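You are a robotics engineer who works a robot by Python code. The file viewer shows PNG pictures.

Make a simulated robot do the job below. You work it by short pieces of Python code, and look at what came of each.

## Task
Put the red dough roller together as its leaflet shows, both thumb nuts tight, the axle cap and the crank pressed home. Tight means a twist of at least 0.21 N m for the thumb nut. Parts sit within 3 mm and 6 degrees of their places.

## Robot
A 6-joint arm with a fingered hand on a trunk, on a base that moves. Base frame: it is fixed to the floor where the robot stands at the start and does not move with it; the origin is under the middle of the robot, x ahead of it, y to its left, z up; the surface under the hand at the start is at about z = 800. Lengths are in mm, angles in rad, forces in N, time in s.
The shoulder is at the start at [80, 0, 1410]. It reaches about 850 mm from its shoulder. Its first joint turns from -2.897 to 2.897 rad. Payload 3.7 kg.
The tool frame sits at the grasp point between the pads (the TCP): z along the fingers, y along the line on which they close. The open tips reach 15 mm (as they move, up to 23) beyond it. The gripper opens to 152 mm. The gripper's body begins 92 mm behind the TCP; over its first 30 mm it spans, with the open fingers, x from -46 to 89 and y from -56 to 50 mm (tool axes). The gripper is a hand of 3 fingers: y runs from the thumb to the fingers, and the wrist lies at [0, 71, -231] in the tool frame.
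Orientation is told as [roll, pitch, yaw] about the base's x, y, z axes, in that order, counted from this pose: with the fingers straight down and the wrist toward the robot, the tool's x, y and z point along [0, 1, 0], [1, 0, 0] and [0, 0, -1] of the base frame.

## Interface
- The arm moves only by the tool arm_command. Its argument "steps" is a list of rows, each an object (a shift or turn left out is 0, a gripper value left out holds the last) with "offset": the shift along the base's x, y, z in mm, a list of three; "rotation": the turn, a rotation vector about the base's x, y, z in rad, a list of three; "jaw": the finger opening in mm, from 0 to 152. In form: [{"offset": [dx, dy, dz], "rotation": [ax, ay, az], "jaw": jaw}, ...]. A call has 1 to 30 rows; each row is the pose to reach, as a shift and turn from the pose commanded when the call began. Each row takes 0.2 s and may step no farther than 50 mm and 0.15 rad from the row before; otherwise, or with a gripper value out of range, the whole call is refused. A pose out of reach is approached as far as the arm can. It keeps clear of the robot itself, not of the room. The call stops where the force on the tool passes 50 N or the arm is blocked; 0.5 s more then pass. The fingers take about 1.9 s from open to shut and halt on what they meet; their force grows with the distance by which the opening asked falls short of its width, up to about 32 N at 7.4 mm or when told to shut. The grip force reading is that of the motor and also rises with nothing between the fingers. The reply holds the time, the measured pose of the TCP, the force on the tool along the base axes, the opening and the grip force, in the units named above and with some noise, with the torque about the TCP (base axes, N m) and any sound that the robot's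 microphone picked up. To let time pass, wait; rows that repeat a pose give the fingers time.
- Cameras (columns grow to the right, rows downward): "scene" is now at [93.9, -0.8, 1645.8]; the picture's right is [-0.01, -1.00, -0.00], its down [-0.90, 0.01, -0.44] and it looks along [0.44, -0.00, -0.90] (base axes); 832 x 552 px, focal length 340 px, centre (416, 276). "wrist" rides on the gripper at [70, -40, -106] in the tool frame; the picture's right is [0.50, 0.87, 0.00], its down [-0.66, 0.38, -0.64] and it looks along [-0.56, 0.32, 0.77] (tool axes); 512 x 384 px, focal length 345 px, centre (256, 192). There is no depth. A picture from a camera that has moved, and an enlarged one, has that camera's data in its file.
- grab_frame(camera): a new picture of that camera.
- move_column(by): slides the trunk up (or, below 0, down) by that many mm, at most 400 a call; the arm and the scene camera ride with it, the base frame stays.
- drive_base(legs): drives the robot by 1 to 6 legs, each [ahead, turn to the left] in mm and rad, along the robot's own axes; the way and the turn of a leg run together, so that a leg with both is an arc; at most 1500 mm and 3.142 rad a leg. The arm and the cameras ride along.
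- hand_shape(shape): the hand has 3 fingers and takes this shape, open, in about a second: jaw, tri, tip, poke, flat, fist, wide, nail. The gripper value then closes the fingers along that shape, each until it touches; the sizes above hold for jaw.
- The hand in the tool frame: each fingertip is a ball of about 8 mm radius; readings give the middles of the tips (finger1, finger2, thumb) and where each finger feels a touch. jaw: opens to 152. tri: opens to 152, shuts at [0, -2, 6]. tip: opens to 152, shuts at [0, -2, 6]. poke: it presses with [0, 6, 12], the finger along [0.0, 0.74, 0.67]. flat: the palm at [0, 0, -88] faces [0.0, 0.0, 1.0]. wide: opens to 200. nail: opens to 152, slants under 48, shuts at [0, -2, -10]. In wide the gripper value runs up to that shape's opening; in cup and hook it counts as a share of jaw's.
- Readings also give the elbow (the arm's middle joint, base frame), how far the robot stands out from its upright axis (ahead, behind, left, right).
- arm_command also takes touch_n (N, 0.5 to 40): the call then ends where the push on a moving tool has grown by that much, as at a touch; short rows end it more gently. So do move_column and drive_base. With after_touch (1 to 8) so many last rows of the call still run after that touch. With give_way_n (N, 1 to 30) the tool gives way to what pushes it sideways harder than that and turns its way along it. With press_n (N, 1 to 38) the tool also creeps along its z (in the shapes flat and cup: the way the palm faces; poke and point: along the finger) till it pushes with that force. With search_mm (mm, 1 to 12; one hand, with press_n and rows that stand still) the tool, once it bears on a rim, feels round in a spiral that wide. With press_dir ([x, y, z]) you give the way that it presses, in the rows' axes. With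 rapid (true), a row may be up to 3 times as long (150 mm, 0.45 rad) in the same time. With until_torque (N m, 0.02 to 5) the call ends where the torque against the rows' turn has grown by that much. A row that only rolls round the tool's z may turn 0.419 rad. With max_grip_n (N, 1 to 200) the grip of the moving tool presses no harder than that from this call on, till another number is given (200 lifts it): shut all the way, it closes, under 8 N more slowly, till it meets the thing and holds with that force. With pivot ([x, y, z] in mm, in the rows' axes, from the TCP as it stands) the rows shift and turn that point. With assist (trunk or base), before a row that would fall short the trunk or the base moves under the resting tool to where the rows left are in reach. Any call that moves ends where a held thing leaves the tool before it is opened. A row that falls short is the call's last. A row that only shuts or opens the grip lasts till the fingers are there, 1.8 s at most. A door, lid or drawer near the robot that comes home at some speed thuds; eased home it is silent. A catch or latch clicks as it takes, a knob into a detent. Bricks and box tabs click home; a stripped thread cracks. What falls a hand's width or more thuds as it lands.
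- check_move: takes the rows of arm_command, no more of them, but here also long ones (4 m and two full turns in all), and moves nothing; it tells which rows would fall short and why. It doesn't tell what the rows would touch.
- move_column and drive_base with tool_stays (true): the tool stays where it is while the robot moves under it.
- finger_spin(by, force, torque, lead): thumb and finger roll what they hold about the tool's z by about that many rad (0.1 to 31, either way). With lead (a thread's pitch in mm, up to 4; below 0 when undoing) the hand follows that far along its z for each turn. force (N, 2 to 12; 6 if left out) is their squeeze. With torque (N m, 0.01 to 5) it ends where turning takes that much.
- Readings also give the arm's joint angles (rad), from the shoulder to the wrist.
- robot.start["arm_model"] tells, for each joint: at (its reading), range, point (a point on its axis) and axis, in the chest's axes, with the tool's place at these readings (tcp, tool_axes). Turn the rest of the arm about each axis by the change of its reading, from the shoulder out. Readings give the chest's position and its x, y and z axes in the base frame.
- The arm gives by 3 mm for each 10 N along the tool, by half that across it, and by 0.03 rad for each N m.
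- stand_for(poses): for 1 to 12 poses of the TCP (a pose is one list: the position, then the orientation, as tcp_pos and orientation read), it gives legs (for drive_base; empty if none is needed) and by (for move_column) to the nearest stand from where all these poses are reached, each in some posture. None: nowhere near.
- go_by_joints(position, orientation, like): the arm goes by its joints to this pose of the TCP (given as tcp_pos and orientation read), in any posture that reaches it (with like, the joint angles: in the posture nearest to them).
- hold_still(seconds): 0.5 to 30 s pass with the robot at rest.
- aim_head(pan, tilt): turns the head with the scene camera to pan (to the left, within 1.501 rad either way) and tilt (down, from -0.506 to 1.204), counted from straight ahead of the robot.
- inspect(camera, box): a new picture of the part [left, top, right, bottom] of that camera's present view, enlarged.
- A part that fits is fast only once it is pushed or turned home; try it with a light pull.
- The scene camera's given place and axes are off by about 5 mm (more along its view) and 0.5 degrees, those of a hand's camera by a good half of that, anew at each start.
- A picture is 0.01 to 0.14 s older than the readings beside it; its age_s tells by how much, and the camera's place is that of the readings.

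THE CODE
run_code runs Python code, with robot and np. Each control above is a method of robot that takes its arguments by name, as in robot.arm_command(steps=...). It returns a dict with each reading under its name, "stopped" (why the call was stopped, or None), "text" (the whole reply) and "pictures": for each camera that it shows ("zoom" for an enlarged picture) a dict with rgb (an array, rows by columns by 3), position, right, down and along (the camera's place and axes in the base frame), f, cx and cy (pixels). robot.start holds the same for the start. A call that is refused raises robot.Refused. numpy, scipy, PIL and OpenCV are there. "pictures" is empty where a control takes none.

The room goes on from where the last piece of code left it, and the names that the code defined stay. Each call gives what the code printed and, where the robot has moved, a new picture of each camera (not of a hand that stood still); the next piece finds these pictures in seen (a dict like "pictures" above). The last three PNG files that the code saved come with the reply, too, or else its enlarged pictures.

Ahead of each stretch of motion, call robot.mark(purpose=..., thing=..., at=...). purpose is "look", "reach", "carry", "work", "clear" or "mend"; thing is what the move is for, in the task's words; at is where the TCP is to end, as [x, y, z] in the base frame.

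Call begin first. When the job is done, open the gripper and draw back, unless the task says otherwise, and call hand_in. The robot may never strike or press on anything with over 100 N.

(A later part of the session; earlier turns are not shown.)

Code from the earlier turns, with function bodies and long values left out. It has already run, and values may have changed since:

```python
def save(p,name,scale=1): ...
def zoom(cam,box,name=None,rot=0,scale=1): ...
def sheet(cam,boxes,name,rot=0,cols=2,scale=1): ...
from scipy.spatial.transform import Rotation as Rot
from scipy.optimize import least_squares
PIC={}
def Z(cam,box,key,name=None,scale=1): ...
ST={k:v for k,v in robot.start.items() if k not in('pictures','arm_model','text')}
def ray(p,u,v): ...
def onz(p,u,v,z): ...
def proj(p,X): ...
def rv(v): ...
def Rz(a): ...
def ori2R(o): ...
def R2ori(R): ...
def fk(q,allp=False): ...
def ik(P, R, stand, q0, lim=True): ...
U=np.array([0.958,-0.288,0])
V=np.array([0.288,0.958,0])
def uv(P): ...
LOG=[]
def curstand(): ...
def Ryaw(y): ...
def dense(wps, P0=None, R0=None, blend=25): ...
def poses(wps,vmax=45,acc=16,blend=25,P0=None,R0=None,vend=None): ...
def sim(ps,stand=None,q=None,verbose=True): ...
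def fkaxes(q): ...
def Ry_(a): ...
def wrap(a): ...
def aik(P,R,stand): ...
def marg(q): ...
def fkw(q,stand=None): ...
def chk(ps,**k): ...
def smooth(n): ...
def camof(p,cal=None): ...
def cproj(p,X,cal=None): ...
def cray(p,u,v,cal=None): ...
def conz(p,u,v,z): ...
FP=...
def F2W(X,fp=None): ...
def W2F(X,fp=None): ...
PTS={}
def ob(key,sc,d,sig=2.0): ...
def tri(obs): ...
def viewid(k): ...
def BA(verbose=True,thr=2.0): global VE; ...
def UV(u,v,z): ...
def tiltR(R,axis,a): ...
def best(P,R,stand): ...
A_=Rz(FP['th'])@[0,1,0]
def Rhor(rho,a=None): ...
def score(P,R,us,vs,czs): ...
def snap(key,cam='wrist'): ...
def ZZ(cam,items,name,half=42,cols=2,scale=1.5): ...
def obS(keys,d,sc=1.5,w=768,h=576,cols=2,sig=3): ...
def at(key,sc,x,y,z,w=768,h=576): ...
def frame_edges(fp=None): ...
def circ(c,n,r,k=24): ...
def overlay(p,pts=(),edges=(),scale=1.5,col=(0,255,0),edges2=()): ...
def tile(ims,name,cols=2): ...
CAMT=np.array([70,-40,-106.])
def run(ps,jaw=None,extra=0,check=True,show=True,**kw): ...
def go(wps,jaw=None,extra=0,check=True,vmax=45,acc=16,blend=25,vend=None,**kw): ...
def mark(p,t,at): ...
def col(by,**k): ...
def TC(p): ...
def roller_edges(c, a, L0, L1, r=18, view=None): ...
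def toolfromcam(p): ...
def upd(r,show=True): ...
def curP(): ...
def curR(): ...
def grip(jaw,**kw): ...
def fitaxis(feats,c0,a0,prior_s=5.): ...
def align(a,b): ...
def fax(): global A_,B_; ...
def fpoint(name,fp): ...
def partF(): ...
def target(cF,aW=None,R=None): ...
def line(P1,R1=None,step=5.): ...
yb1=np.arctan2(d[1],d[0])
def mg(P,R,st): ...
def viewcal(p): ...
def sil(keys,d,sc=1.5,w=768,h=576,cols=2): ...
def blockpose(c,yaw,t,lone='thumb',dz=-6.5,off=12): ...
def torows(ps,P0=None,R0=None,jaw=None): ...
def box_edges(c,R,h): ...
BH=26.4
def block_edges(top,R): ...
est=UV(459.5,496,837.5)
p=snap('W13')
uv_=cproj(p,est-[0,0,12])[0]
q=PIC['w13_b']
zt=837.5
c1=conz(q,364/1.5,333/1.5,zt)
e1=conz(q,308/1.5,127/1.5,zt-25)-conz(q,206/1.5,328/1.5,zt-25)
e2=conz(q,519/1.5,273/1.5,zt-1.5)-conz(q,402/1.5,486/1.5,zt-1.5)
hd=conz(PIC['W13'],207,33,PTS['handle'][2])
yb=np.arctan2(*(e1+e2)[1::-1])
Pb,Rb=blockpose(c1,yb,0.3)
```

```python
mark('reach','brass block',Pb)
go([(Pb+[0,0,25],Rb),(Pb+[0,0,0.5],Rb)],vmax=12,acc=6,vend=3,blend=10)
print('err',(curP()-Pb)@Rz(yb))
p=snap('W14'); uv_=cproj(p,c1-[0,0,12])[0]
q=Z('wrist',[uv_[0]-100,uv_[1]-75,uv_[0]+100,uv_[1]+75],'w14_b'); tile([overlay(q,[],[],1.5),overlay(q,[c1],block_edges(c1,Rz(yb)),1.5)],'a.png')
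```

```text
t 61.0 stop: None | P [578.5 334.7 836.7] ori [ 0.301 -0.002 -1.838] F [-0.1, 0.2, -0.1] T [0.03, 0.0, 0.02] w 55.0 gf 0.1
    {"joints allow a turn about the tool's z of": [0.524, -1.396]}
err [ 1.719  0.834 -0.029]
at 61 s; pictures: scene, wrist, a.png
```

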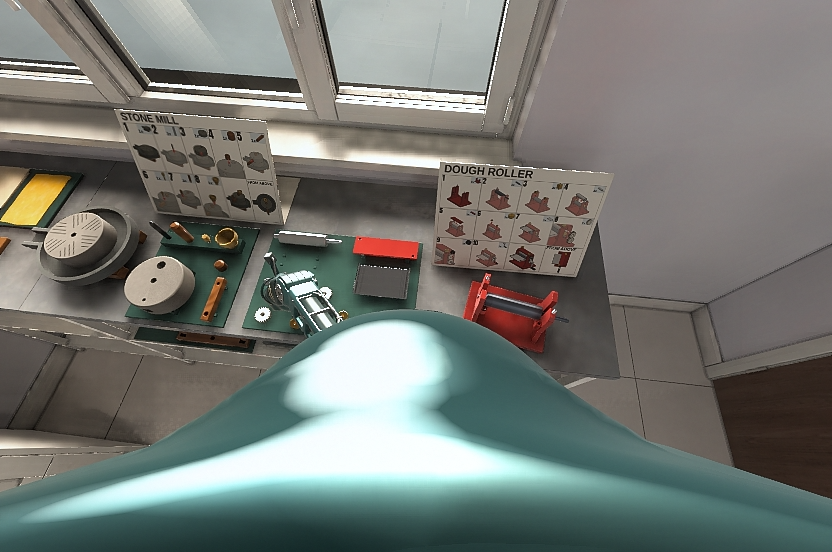

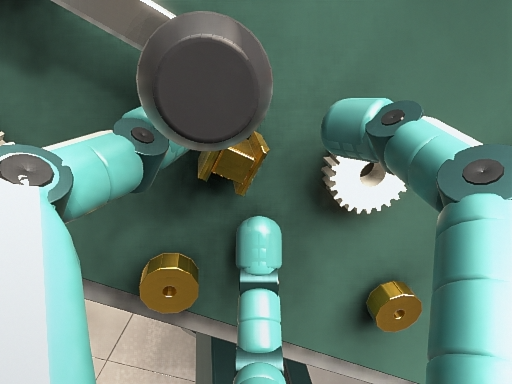

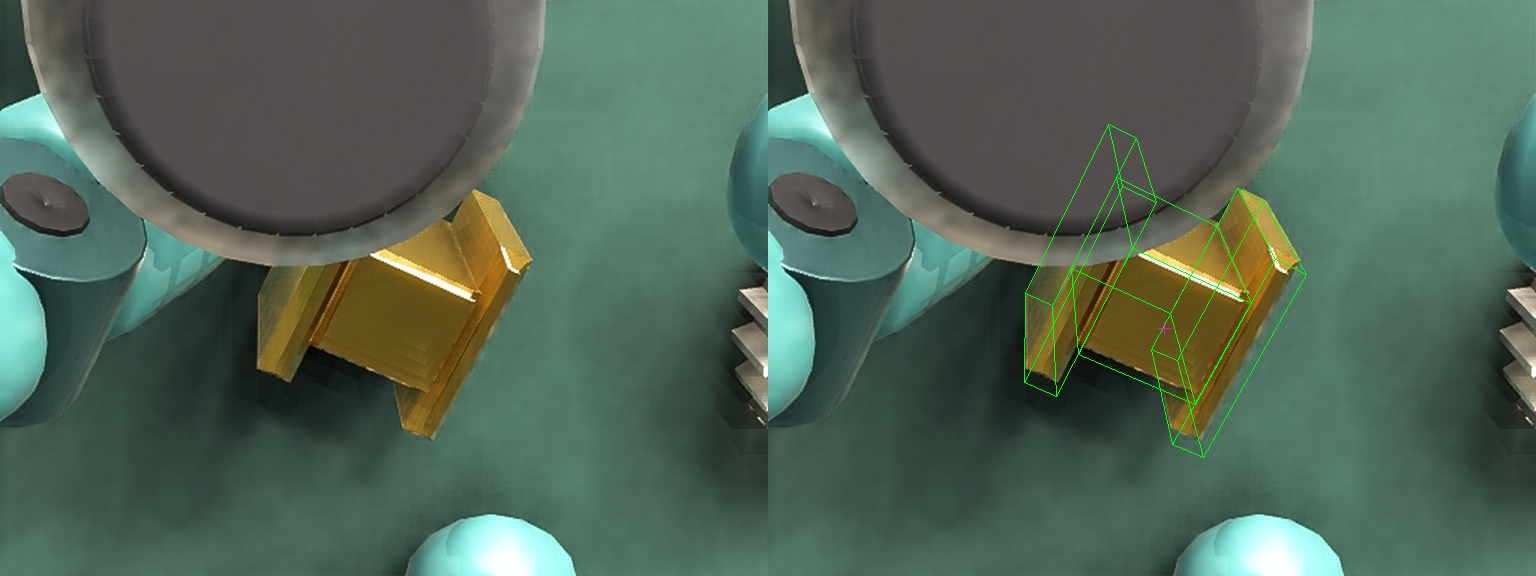

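```python
off=[float(x) for x in Rz(yb)@[-1.1,-0.5,0]]
r=upd(robot.arm_command(steps=[{'offset':off},{'offset':off,'jaw':0.}]+[{'offset':off,'jaw':0.}]*5,max_grip_n=7)); print(ST['fingertips'])
p=snap('W15')
q=Z('wrist',[uv_[0]-100,uv_[1]-75,uv_[0]+100,uv_[1]+75],'w15_b'); tile([overlay(q,[],[],1.5),overlay(q,[c1],block_edges(c1,Rz(yb)),1.5)],'a.png')
```

```text
t 63.9 stop: None | P [577.5 333.1 840. ] ori [ 0.302 -0.001 -1.838] F [-0.5, -0.6, 1.0] T [-0.03, -0.03, 0.01] w 21.6 gf 5.0
    {'mean force': [-0.25, -0.62, 0.89], 'touch': [[11.5, 11.5, 14.1], [-10.1, 11.0, 11.2], [-0.5, -9.1, 7.1]], "joints allow a turn about the tool's z of": [0.524, -1.396]}
[[14.5, 9.3, 6.3], [-14.7, 9.4, 4.8], [-0.4, -15.3, 4.0]]
at 64 s; pictures: scene, wrist, a.png
```

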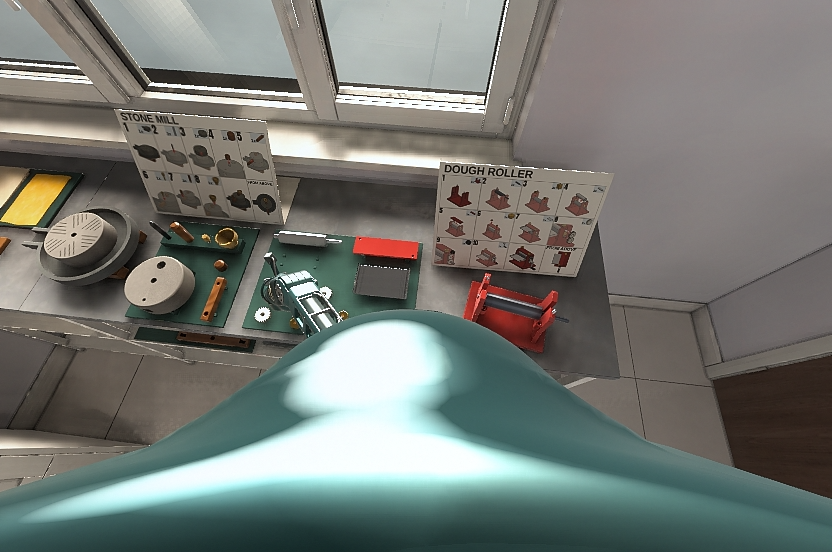

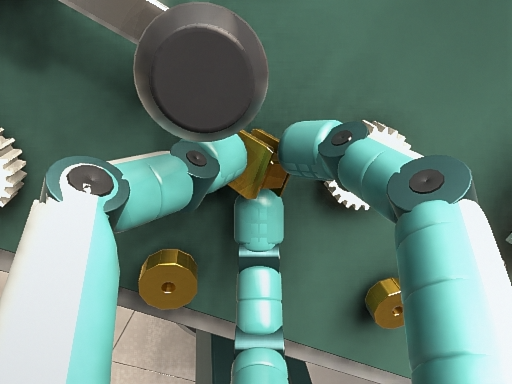

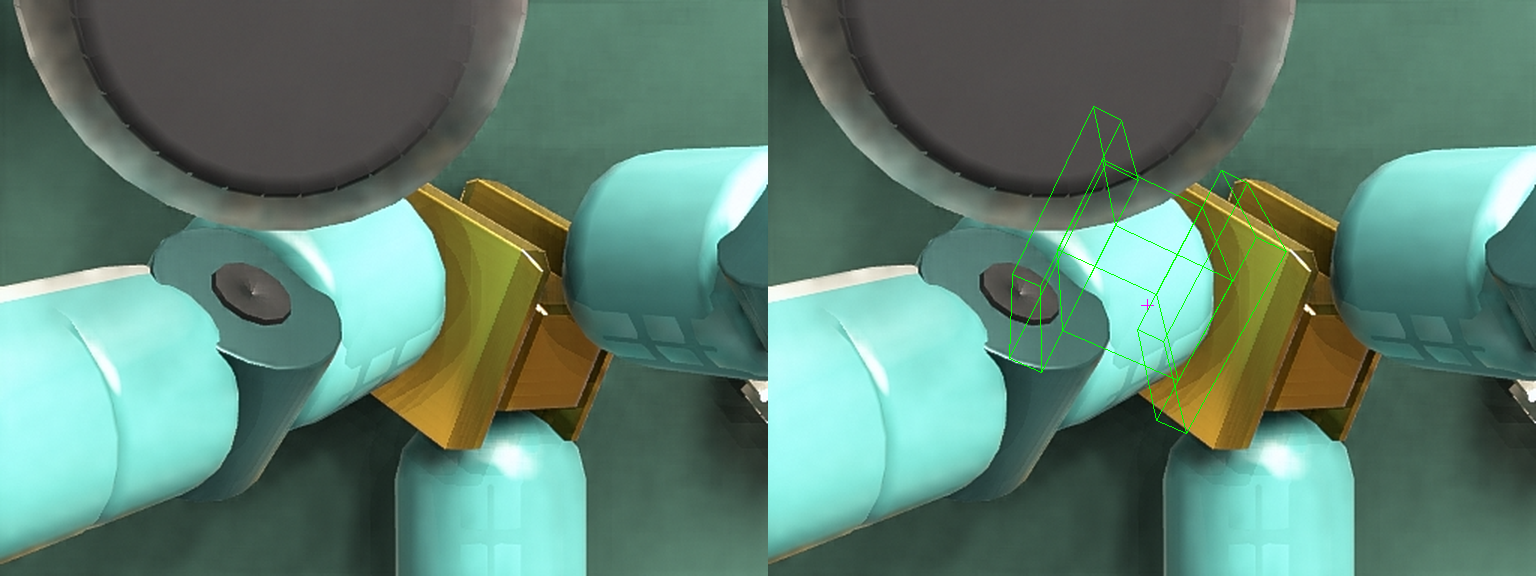

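```python
def fitpose(corr,c0,R0,extra=None,pw=(30,1.0)):
    # corr: list of (local point, pic, u, v, sigma_px)
    def un(x): return c0+x[:3],rv(x[3:])@R0
    def f(x):
        c,R=un(x); res=[]
        for X,p,u,v,s in corr: res+=list((cproj(p,c+R@np.array(X,float),viewcal(p))[0]-[u,v])/s)
        if extra: res+=list(extra(c,R))
        return np.r_[res,x[:3]/pw[0],x[3:]/pw[1]]
    s=least_squares(f,np.zeros(6),x_scale=[1,1,1,.02,.02,.02]); print('res',s.fun[:-6].round(1),'sd',np.sqrt(np.diag(np.linalg.pinv(s.jac.T@s.jac))))
    return un(s.x)
q=Z('wrist',[215,115,305,205],'w15_c'); save(q,'a.png',2.5)
q=PIC['w15_b']
corr=[((11,10,-1.5),q,527/1.5,252/1.5,2),((-11,10,-1.5),q,446/1.5,447/1.5,2),((11,-6.5,-25),q,466/1.5,184/1.5,3),((-5.5,6,0),q,497/1.5,411/1.5,3),((-5.5,-6,0),q,578/1.5,400/1.5,3),((5,6,0),q,543/1.5,314/1.5,3),((-11,-9,0),q,573/1.5,441/1.5,3)]
cb,Rbk=fitpose(corr,c1-V*12,rv(Rz(yb)@[0.6,0,0])@Rz(yb))
print((cb-c1)@Rz(yb),Rot.from_matrix(Rz(yb).T@Rbk).as_rotvec())
overlay(PIC['w15_c'],[cb],block_edges(cb,Rbk),2.5).save('b.png')
```

```text
res [-0.7 -0.3  1.4  0.4  0.8 -1.1  1.3 -1.  -1.5  0.7 -0.9  0.1 -0.8  1. ] sd [0.655 0.49  1.773 0.018 0.018 0.014]
[  2.169 -19.951  -1.683] [0.651 0.071 0.128]
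at 64 s; pictures: a.png, b.png
```

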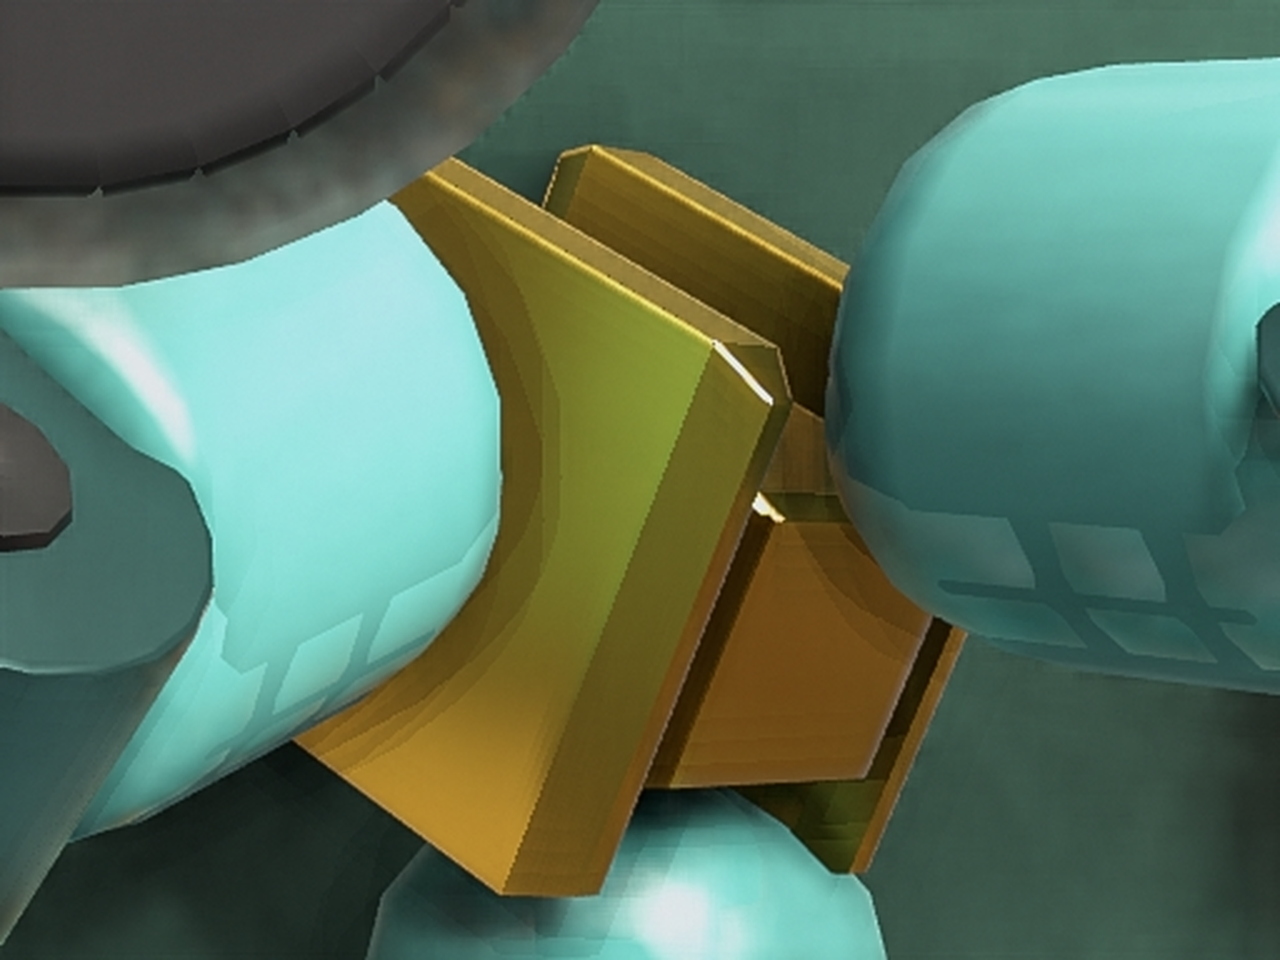

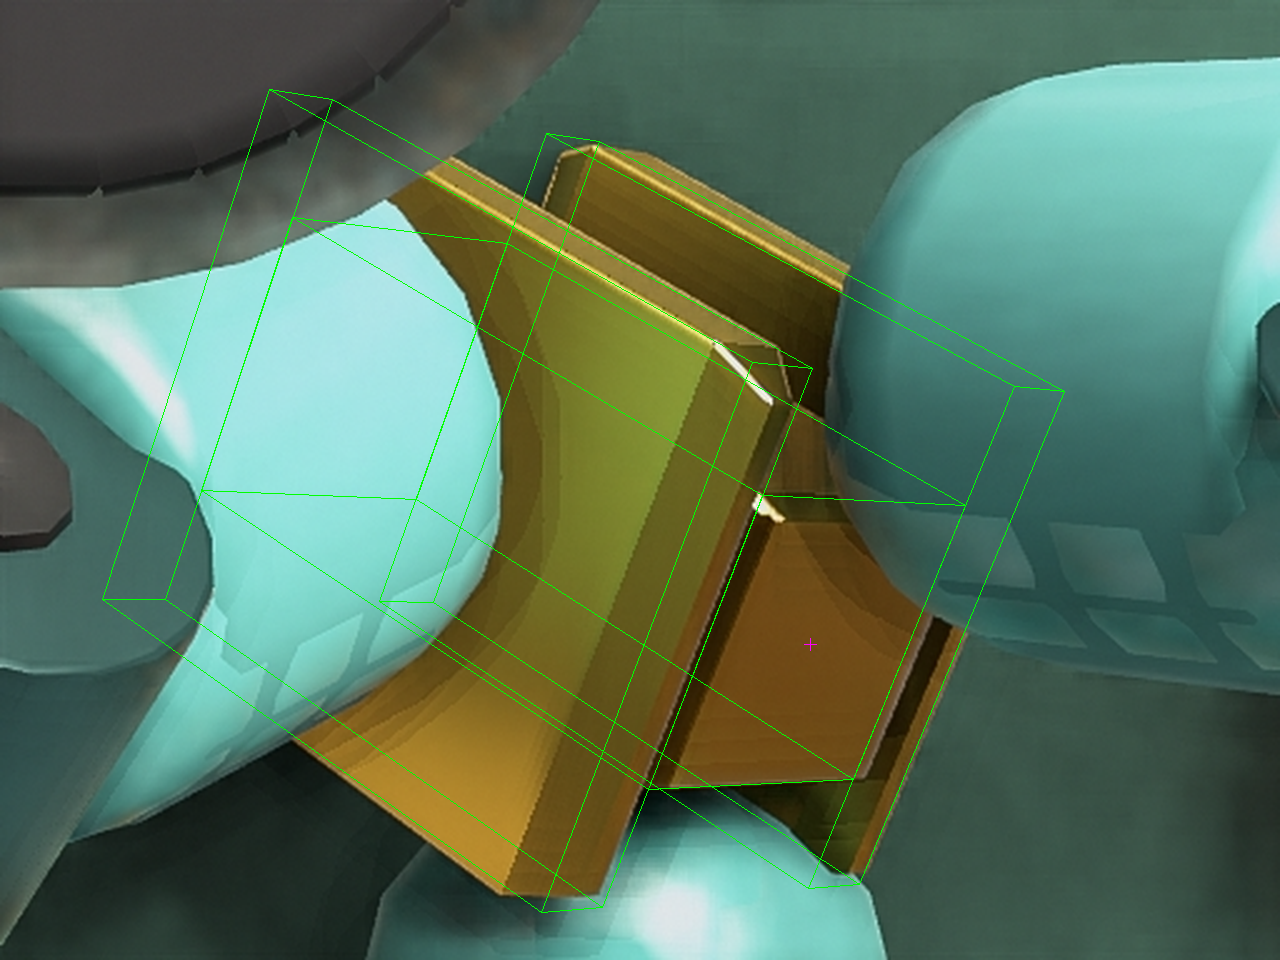

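```python
corr=[((11,10,-2),PIC['w15_c'],715/2.5,344/2.5,2),((-11,10,-2),PIC['w15_c'],501/2.5,893/2.5,2),((11,6.5,-2),PIC['w15_c'],778/2.5,348/2.5,2),((11,-6.5,-24.4),PIC['w15_c'],594/2.5,147/2.5,2),((-5,-5.5,0),PIC['w15_c'],866/2.5,777/2.5,2),((5,5.5,0),PIC['w15_c'],782/2.5,520/2.5,2),((-10,-7.7,0),PIC['w15_c'],858/2.5,873/2.5,2),((10,8.7,0),PIC['w15_c'],773/2.5,404/2.5,2),((-10,8.7,0),PIC['w15_c'],585/2.5,895/2.5,4)]
cb,Rbk=fitpose(corr,cb,Rbk)
print((cb-c1)@Rz(yb),Rot.from_matrix(Rz(yb).T@Rbk).as_rotvec())
for t in ST['fingertips']+LOG[-1]['touch']:
    X=curP()+curR()@np.array(t); print((X-cb)@Rbk,(X-c1)@Rz(yb))
for X in ((11,-8.7,-26.4),(-11,-8.7,-26.4),(0,0,-13.2)): print('edge/com',(cb+Rbk@np.array(X)-c1)@Rz(yb))
print(LOG[-1]['text'])
```

```text
res [ 0.4 -0.2  1.4  1.1  0.4  0.1  0.8  0.  -0.3 -2.  -0.9  1.6 -1.   0.8 -0.5 -1.7 -0.7  0.5] sd [0.269 0.222 0.781 0.008 0.007 0.006]
[  2.819 -19.481   1.065] [0.628 0.06  0.139]
[11.728 -3.892  2.65 ] [ 15.11  -22.401   0.754]
[-16.188  -4.986  -5.977] [-13.218 -22.39   -6.484]
[  0.763  16.159 -14.963] [ 0.304  2.259 -1.509]
[ 10.961 -10.51   -2.854] [ 14.552 -24.61   -7.581]
[-10.149  -9.79   -8.244] [ -6.932 -24.024 -11.227]
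[  0.675   9.346 -13.684] [ 1.103 -3.948 -4.49 ]
edge/com [ 12.083  -9.47  -25.535]
edge/com [ -9.673 -12.723 -25.24 ]
edge/com [  1.526 -11.808  -9.598]
time_s: 63.9
tcp_pos: [578.2, 332.5, 838.5]
orientation: [0.301, -0.002, -1.837]
contact_force: [-0.5, -0.6, 1.0]
mean force: [-0.25, -0.62, 0.89]
wrist_torque: [-0.03, -0.03, 0.01]
gripper_width: 21.6
grip_force: 5.0
shape: jaw
fingertips: [[14.5, 9.3, 6.3], [-14.7, 9.4, 4.8], [-0.4, -15.3, 4.0]]
touch: [[11.5, 11.5, 14.1], [-10.1, 11.0, 11.2], [-0.5, -9.1, 7.1]]
joint angles: [-0.682, 0.288, 0.0, 1.093, 0.466, -0.744, 1.984]
elbow: [277.6, 160.6, 1140.6]
joints allow a turn about the tool's z of: [0.524, -1.396]
trunk travel left (down, up): [-820.0, 20.0]
robot x, y, heading: [77.0, 115.7, -0.179]
stands out: [508.0, 268.0, 370.0, 304.0]
chest position: [81.5, 113.6, 1460.1]
chest axes: [[0.9835, -0.1811, 0.0001], [0.1811, 0.9835, 0.0001], [-0.0001, 0.0, 1.0]]
head pan, tilt: [-0.009, 1.114]
at 64 s; pictures: none, as the robot has not moved
```

```python
eA=cb+Rbk@np.array([11,-8.7,-26.4]); eB=cb+Rbk@np.array([-11,-8.7,-26.4]); pv=(eA+eB)/2; pv[2]=811.2
axp=eA-eB; axp[2]=0; axp/=np.linalg.norm(axp)
P0=curP();R0=curR()
ps=[(pv+rv(-axp*0.3*s)@(P0-pv),rv(-axp*0.3*s)@R0) for s in smooth(8)]
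print([mg(P,R,curstand()) for P,R in ps[::3]],uv(ps[-1][0]+ps[-1][1]@CAMT))
mark('mend','brass block',ps[-1][0])
run(ps)
print(ST['fingertips'])
q=Z('wrist',[190,105,330,210],'w16_c'); save(q,'a.png',2)
```

```text
[(0.99, 1.1, 2.0), (0.84, 1.0, 2.2), (0.71, 0.84, 2.3)] [484.039 568.879 945.514]
t 65.8 stop: None | P [578.5 342.6 838.9] ori [ 0.343 -0.297 -1.845] F [0.0, -0.7, 3.3] T [-0.04, -0.01, 0.0] w 20.6 gf 7.5
    {'touch': [[12.0, 11.7, 13.9], [-9.8, 11.1, 12.5], [0.5, -9.4, 8.0]], "joints allow a turn about the tool's z of": [0.349, -0.524]}
[[16.2, 9.1, 6.4], [-14.7, 9.4, 4.8], [-0.8, -13.8, 3.9]]
at 66 s; pictures: scene, wrist, a.png
```

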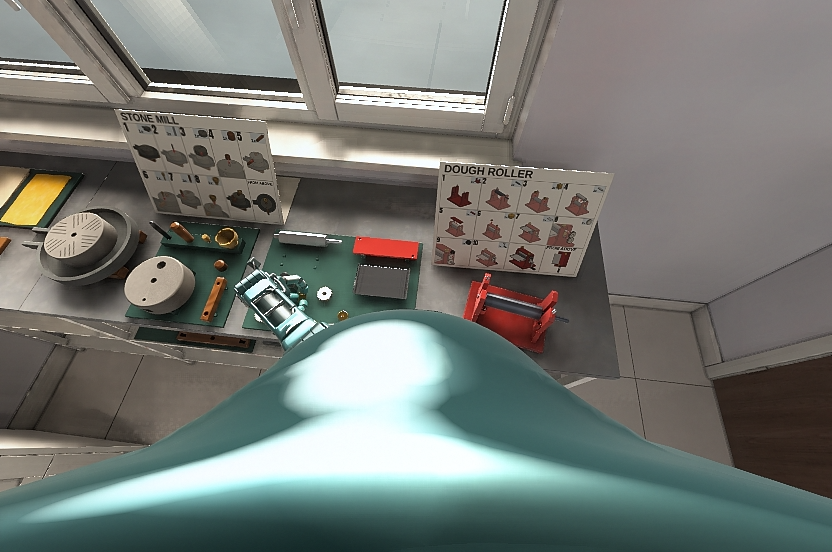

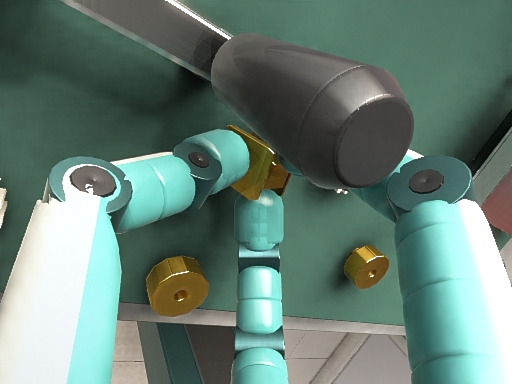

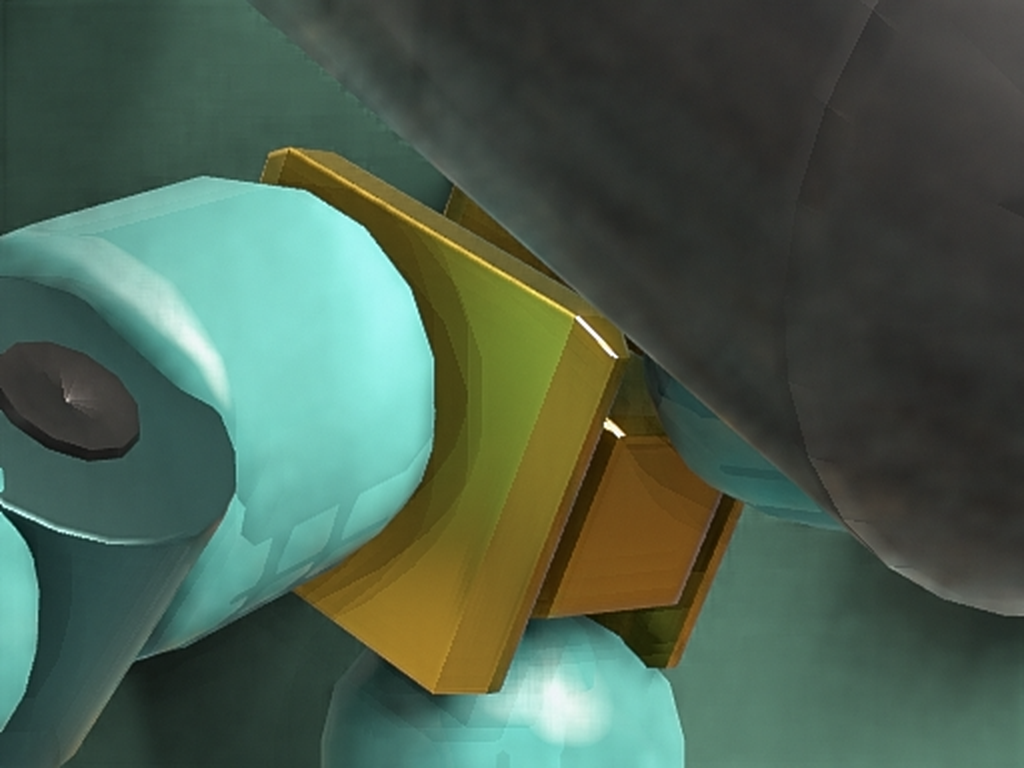

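```python
r=upd(robot.arm_command(steps=[{'jaw':30.},{'jaw':46.},{'jaw':46.},{'jaw':46.}])); print(ST['fingertips'])
q=Z('wrist',[170,105,310,210],'w17_c'); tile([overlay(q,[],[],1.5),overlay(q,[c1],block_edges(c1,Rz(yb)),1.5)],'a.png')
```

```text
t 67.6 stop: None | P [577.7 341.5 838.1] ori [ 0.342 -0.296 -1.844] F [0.4, -0.3, 0.9] T [0.01, 0.0, -0.03] w 44.7 gf 0.1
    {'mean force': [0.14, -0.01, 0.85], "joints allow a turn about the tool's z of": [0.349, -0.524]}
[[26.9, 15.4, 5.7], [-27.2, 15.1, 6.0], [-0.1, -31.4, 5.6]]
at 68 s; pictures: scene, wrist, a.png
```

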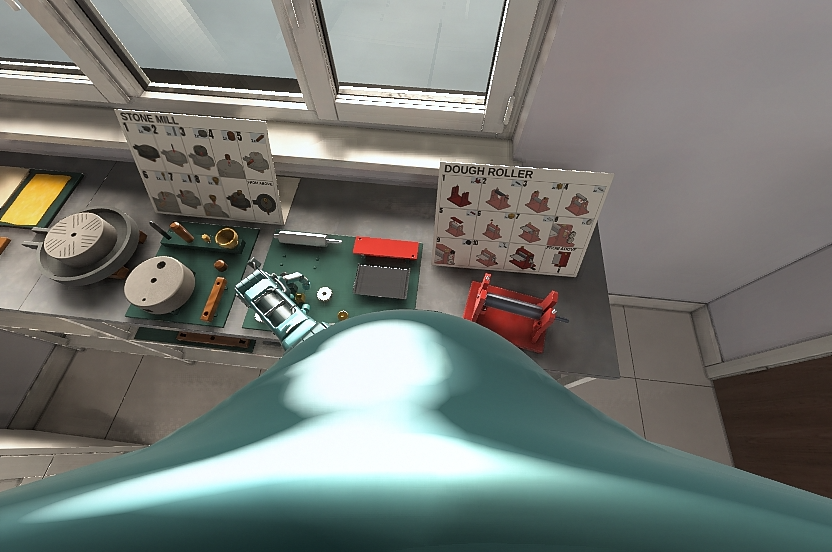

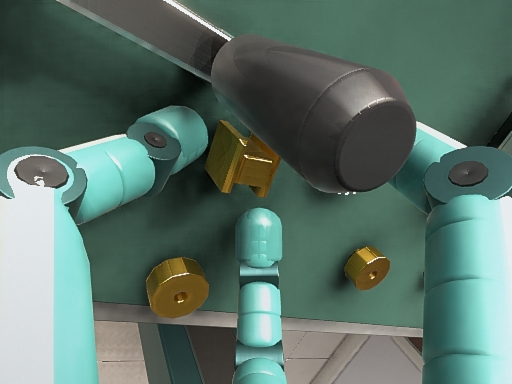

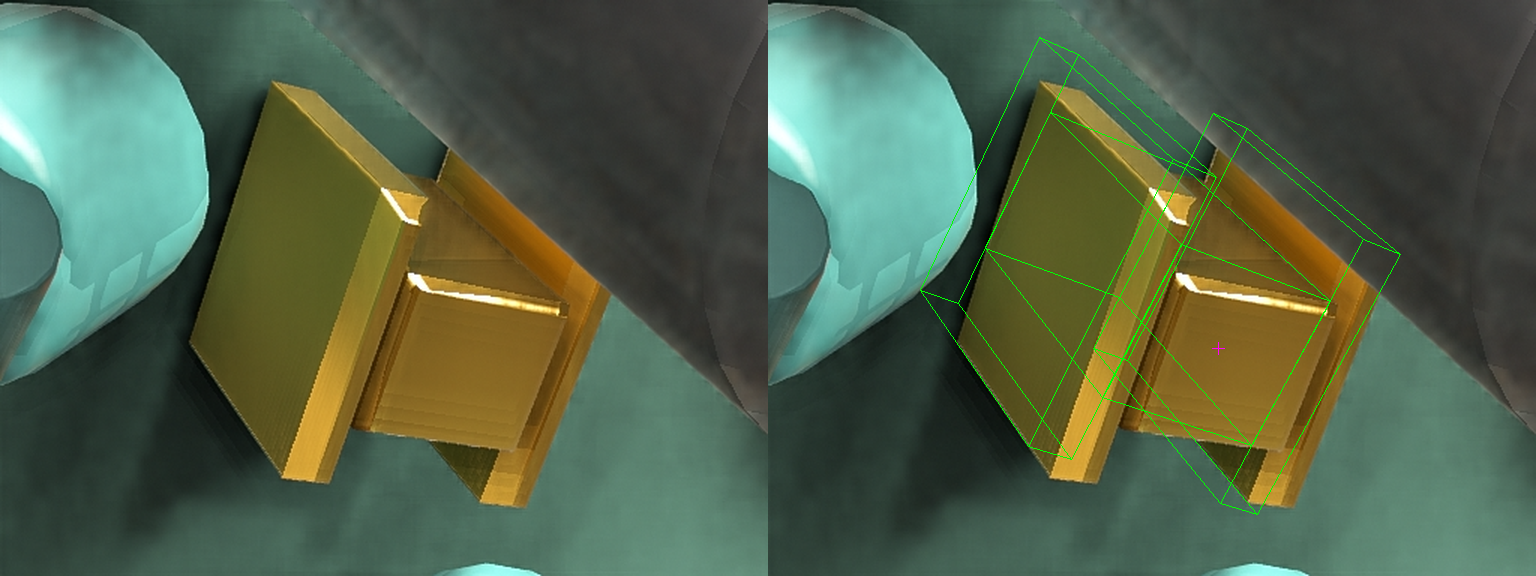

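```python
q=PIC['w17_c']
corr=[(X,q,u/1.5,v/1.5,2) for X,(u,v) in (((11,10,-2),(381,188)),((-11,10,-2),(282,479)),((11,10,-24.4),(273,82)),((-11,10,-24.4),(190,342)),((11,6.5,-2),(411,191)),((-11,-6.5,-2),(481,502)),((5,5.5,0),(421,290)),((-5,-5.5,0),(519,448)),((10,8.7,0),(405,223)))]
cb,Rbk=fitpose(corr,c1,Rz(yb),extra=lambda c,R:[R[0,2]/0.003,R[1,2]/0.003])
print(uv(cb),Rot.from_matrix(Rbk).as_rotvec())
c2=cb.copy(); yb=Rot.from_matrix(Rbk).as_rotvec()[2]
Pb,Rb=blockpose(c2,yb,0.22,dz=-8.2,off=3.3)
print(uv(Pb),uv(curP()),[ (Pb+Rb@np.array(t)-c2)@Rz(yb) for t in ST['fingertips']])
print([uv(Pb+Rb@np.array(t)) for t in ST['fingertips']],uv(Pb+Rb@np.array([0,-52,-48])),uv(Pb+Rb@np.array([45,26,-48])))
```

```text
res [-0.9  0.1  0.4  0.4 -1.8 -0.7 -0.2  0.6  4.6  2.2  1.  -0.1  0.1  1.3 -2.8 -2.  -0.8 -2.   0.   0.7] sd [0.297 0.357 0.69  0.003 0.003 0.007]
[456.785 497.024 838.6  ] [-0.002  0.    -0.094]
[456.152 493.529 836.255] [455.068 493.494 838.079] [array([ 26.186, -18.7  ,  -2.037]), array([-26.544, -18.4  , -14.136]), array([-0.185, 28.1  , -7.831])]
[array([486.153, 483.846, 836.563]), array([434.379, 473.746, 824.464]), array([451.065, 524.546, 830.769])] [435.628 542.463 883.099] [494.073 474.622 892.919]
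at 68 s; pictures: none, as the robot has not moved
```

```python
mark('mend','brass block',Pb)
go([(Pb,Rb)],vmax=22,acc=10,vend=6)
print('err',(curP()-Pb)@Rz(yb),Rot.from_matrix(curR()@Rb.T).as_rotvec())
q=Z('wrist',[170,105,330,225],'w18_c'); tile([overlay(q,[],[],1.5),overlay(q,[c2],block_edges(c2,Rz(yb)),1.5)],'a.png')
```

```text
t 69.5 stop: None | P [578.9 342.9 835.7] ori [ 0.224 -0.002 -1.662] F [0.1, 0.2, -1.2] T [0.03, -0.03, -0.01] w 44.7 gf 0.0
    {"joints allow a turn about the tool's z of": [0.698, -0.873]}
err [ 0.002  1.745 -0.541] [-0.003 -0.003  0.003]
at 70 s; pictures: scene, wrist, a.png
```

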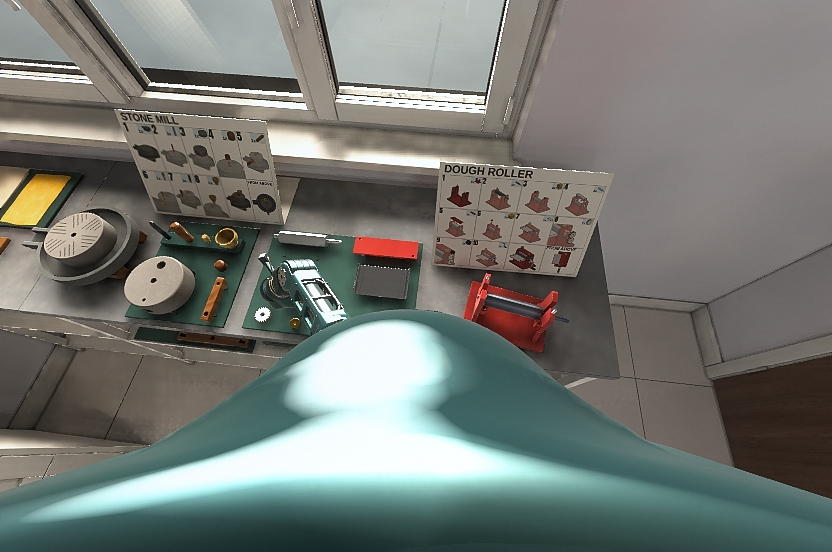

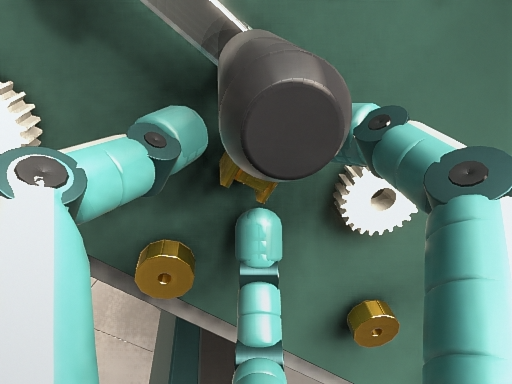

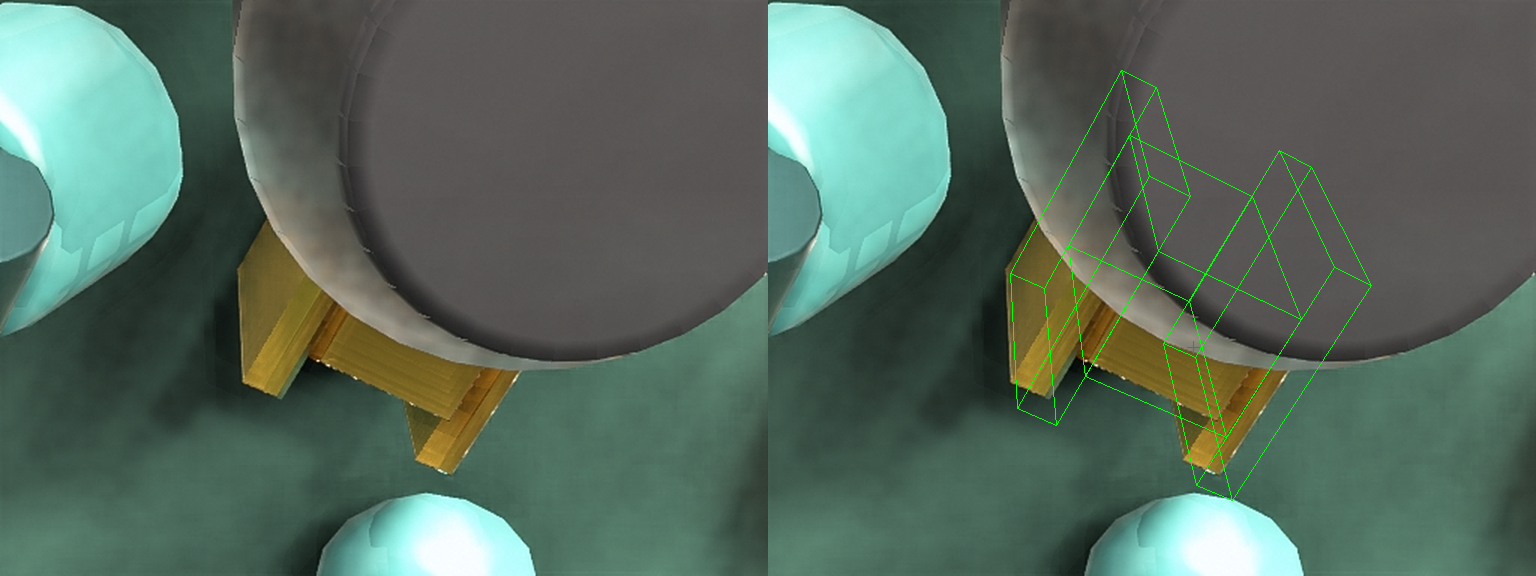

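```python
off=[float(x) for x in Rz(yb)@[0.5,-0.9,-0.3]]
r=upd(robot.arm_command(steps=[{'offset':off},{'offset':off,'jaw':0.}]+[{'offset':off,'jaw':0.}]*3,max_grip_n=7)); print(ST['fingertips'])
q=Z('wrist',[170,105,330,225],'w19_c'); tile([overlay(q,[],[],1.5),overlay(q,[c2],block_edges(c2,Rz(yb)),1.5)],'a.png')
```

```text
t 71.6 stop: None | P [578.9 340.4 835.5] ori [ 0.223 -0.005 -1.663] F [-0.7, 0.2, 0.4] T [0.01, 0.04, 0.0] w 21.7 gf 5.0
    {'mean force': [-0.2, 0.17, -0.28], 'touch': [[11.1, 7.7, 5.1], [-12.1, 6.7, 6.9], [0.4, -13.6, 5.5]], "joints allow a turn about the tool's z of": [0.698, -0.873]}
[[17.2, 10.0, 5.7], [-17.8, 9.9, 6.5], [-0.5, -19.2, 6.4]]
at 72 s; pictures: scene, wrist, a.png
```

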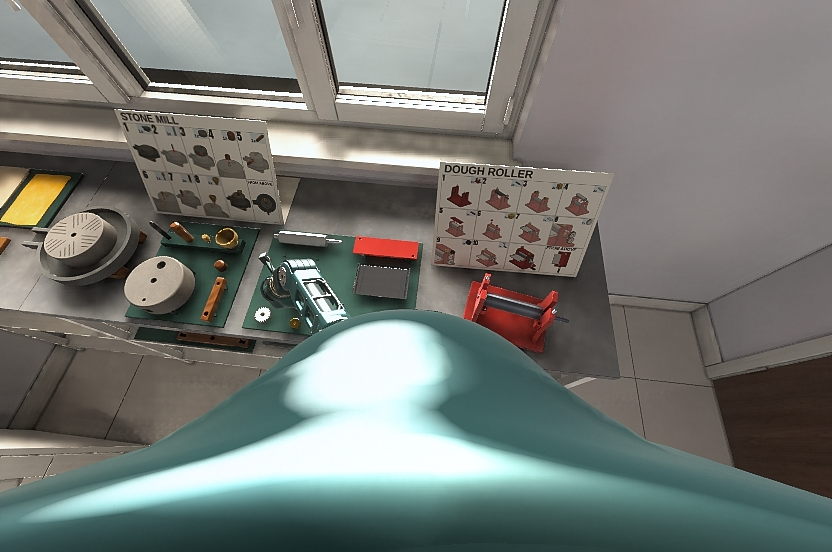

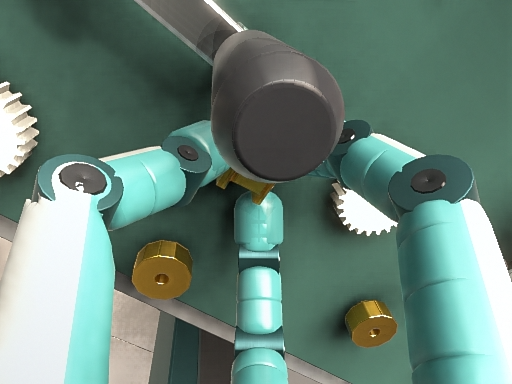

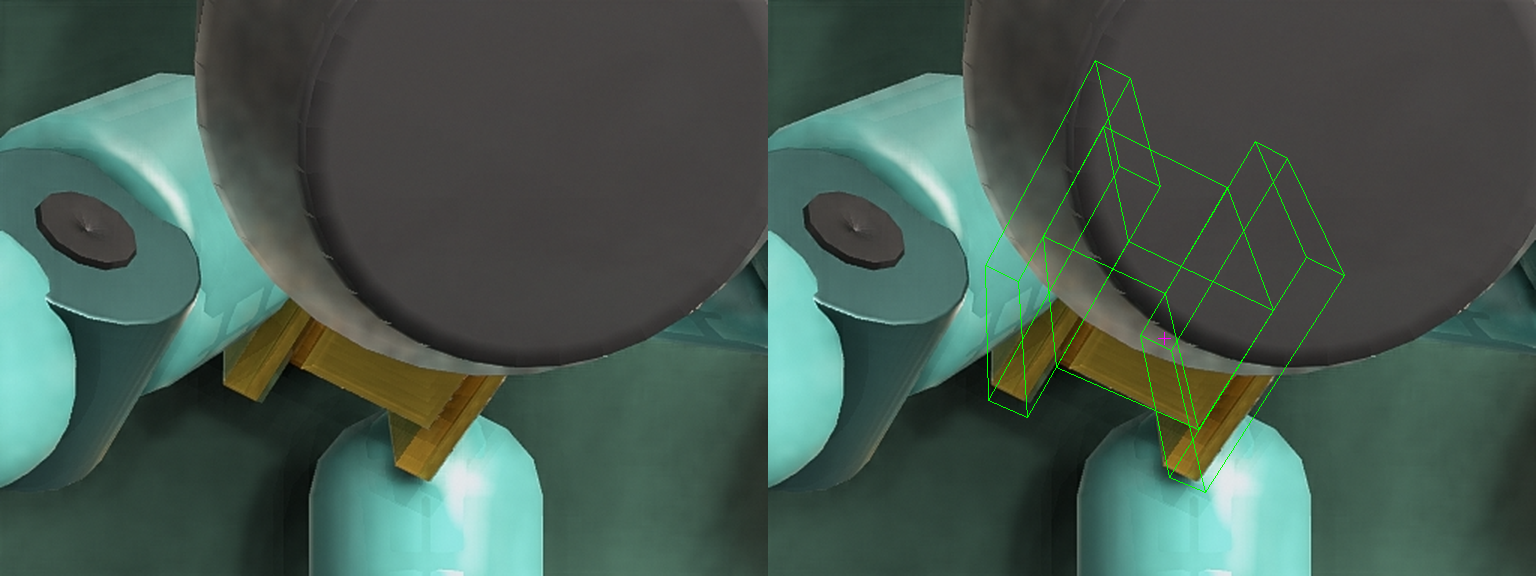

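```python
bT=curR().T@(c2+[0,0,-0.7]-curP()); bR=curR().T@Rz(yb)
def ptarget(posF,RW,pT,pR):
    R=RW@pR.T; return F2W(posF)-R@pT,R
Pf,Rf=ptarget([0,80.9,163+BH],Rz(FP['th']),bT,bR)
st=curstand()[:3]+(1478,)
P0=curP()+[0,0,18];R0=curR()
wps=[(P0-R0[:,2]*70,R0),(UV(440,250,985),rv(-V*0.25)@Ryaw(np.radians(-108))),(Pf+A_*50+[0,0,2],Rf),(Pf,Rf)]
ps=poses(wps,P0=P0,vmax=45,acc=12,vend=8,blend=30); print(len(ps),[mg(P,R,st)[0] for P,R in ps])
mark('carry','brass block',Pf)
col(18)
print(ST['fingertips'])
```

```text
17 [1.02, 0.99, 0.87, 0.78, 0.7, 0.63, 0.56, 0.48, 0.39, 0.31, 0.24, 0.19, 0.15, 0.11, 0.08, 0.06, 0.05]
t 72.6 stop: None | P [578.9 342.4 854.3] ori [ 0.223 -0.004 -1.664] F [0.4, 0.2, -0.3] T [0.05, -0.01, 0.0] w 21.9 gf 6.9
    {'touch': [[10.8, 7.9, 5.9], [-11.7, 7.5, 7.9], [-0.2, -13.7, 5.2]]}
[[16.1, 9.2, 5.4], [-17.8, 9.9, 6.5], [-0.5, -19.2, 6.4]]
at 73 s; pictures: scene, wrist
```

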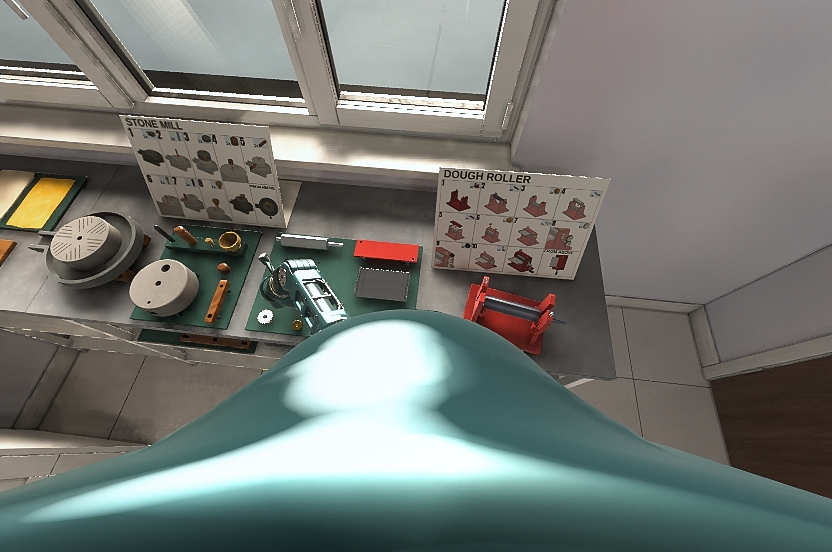

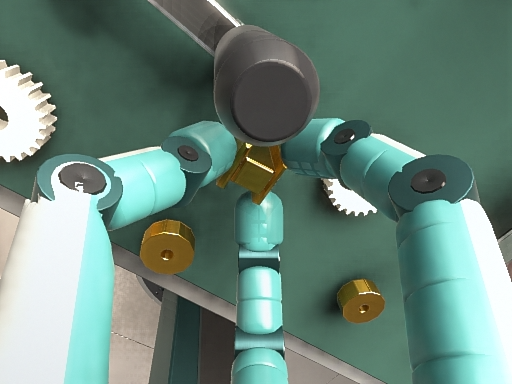

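```python
go(wps,vmax=45,acc=12,vend=8,blend=30)
print(ST['fingertips'],ST['joint angles'])
p=snap('W20'); c=curP()+curR()@bT; Rk=curR()@bR
overlay(p,[],frame_edges(),2.5,edges2=block_edges(c,Rk)).save('a.png')
ZZ('wrist',{'w20_b':(252,165),'w20_f':(252,105)},'b.png',half=55)
```

```text
t 76.5 stop: None | P [ 468.9 -133.3  993.8] ori [ 0.222 -0.    -2.047] F [-0.1, -0.1, -0.4] T [-0.03, -0.03, 0.01] w 21.8 gf 6.6
    {'touch': [[9.9, 8.3, 5.1], [-12.8, 5.6, 7.3], [0.2, -13.6, 5.7]], "joints allow a turn about the tool's z of": [1.571, 0.0]}
[[16.1, 9.2, 5.4], [-17.8, 9.9, 6.5], [-0.5, -19.2, 6.4]] [0.689, 0.204, 0.0, 1.763, 0.789, -1.951, 1.408]
at 76 s; pictures: scene, wrist, a.png, b.png
```

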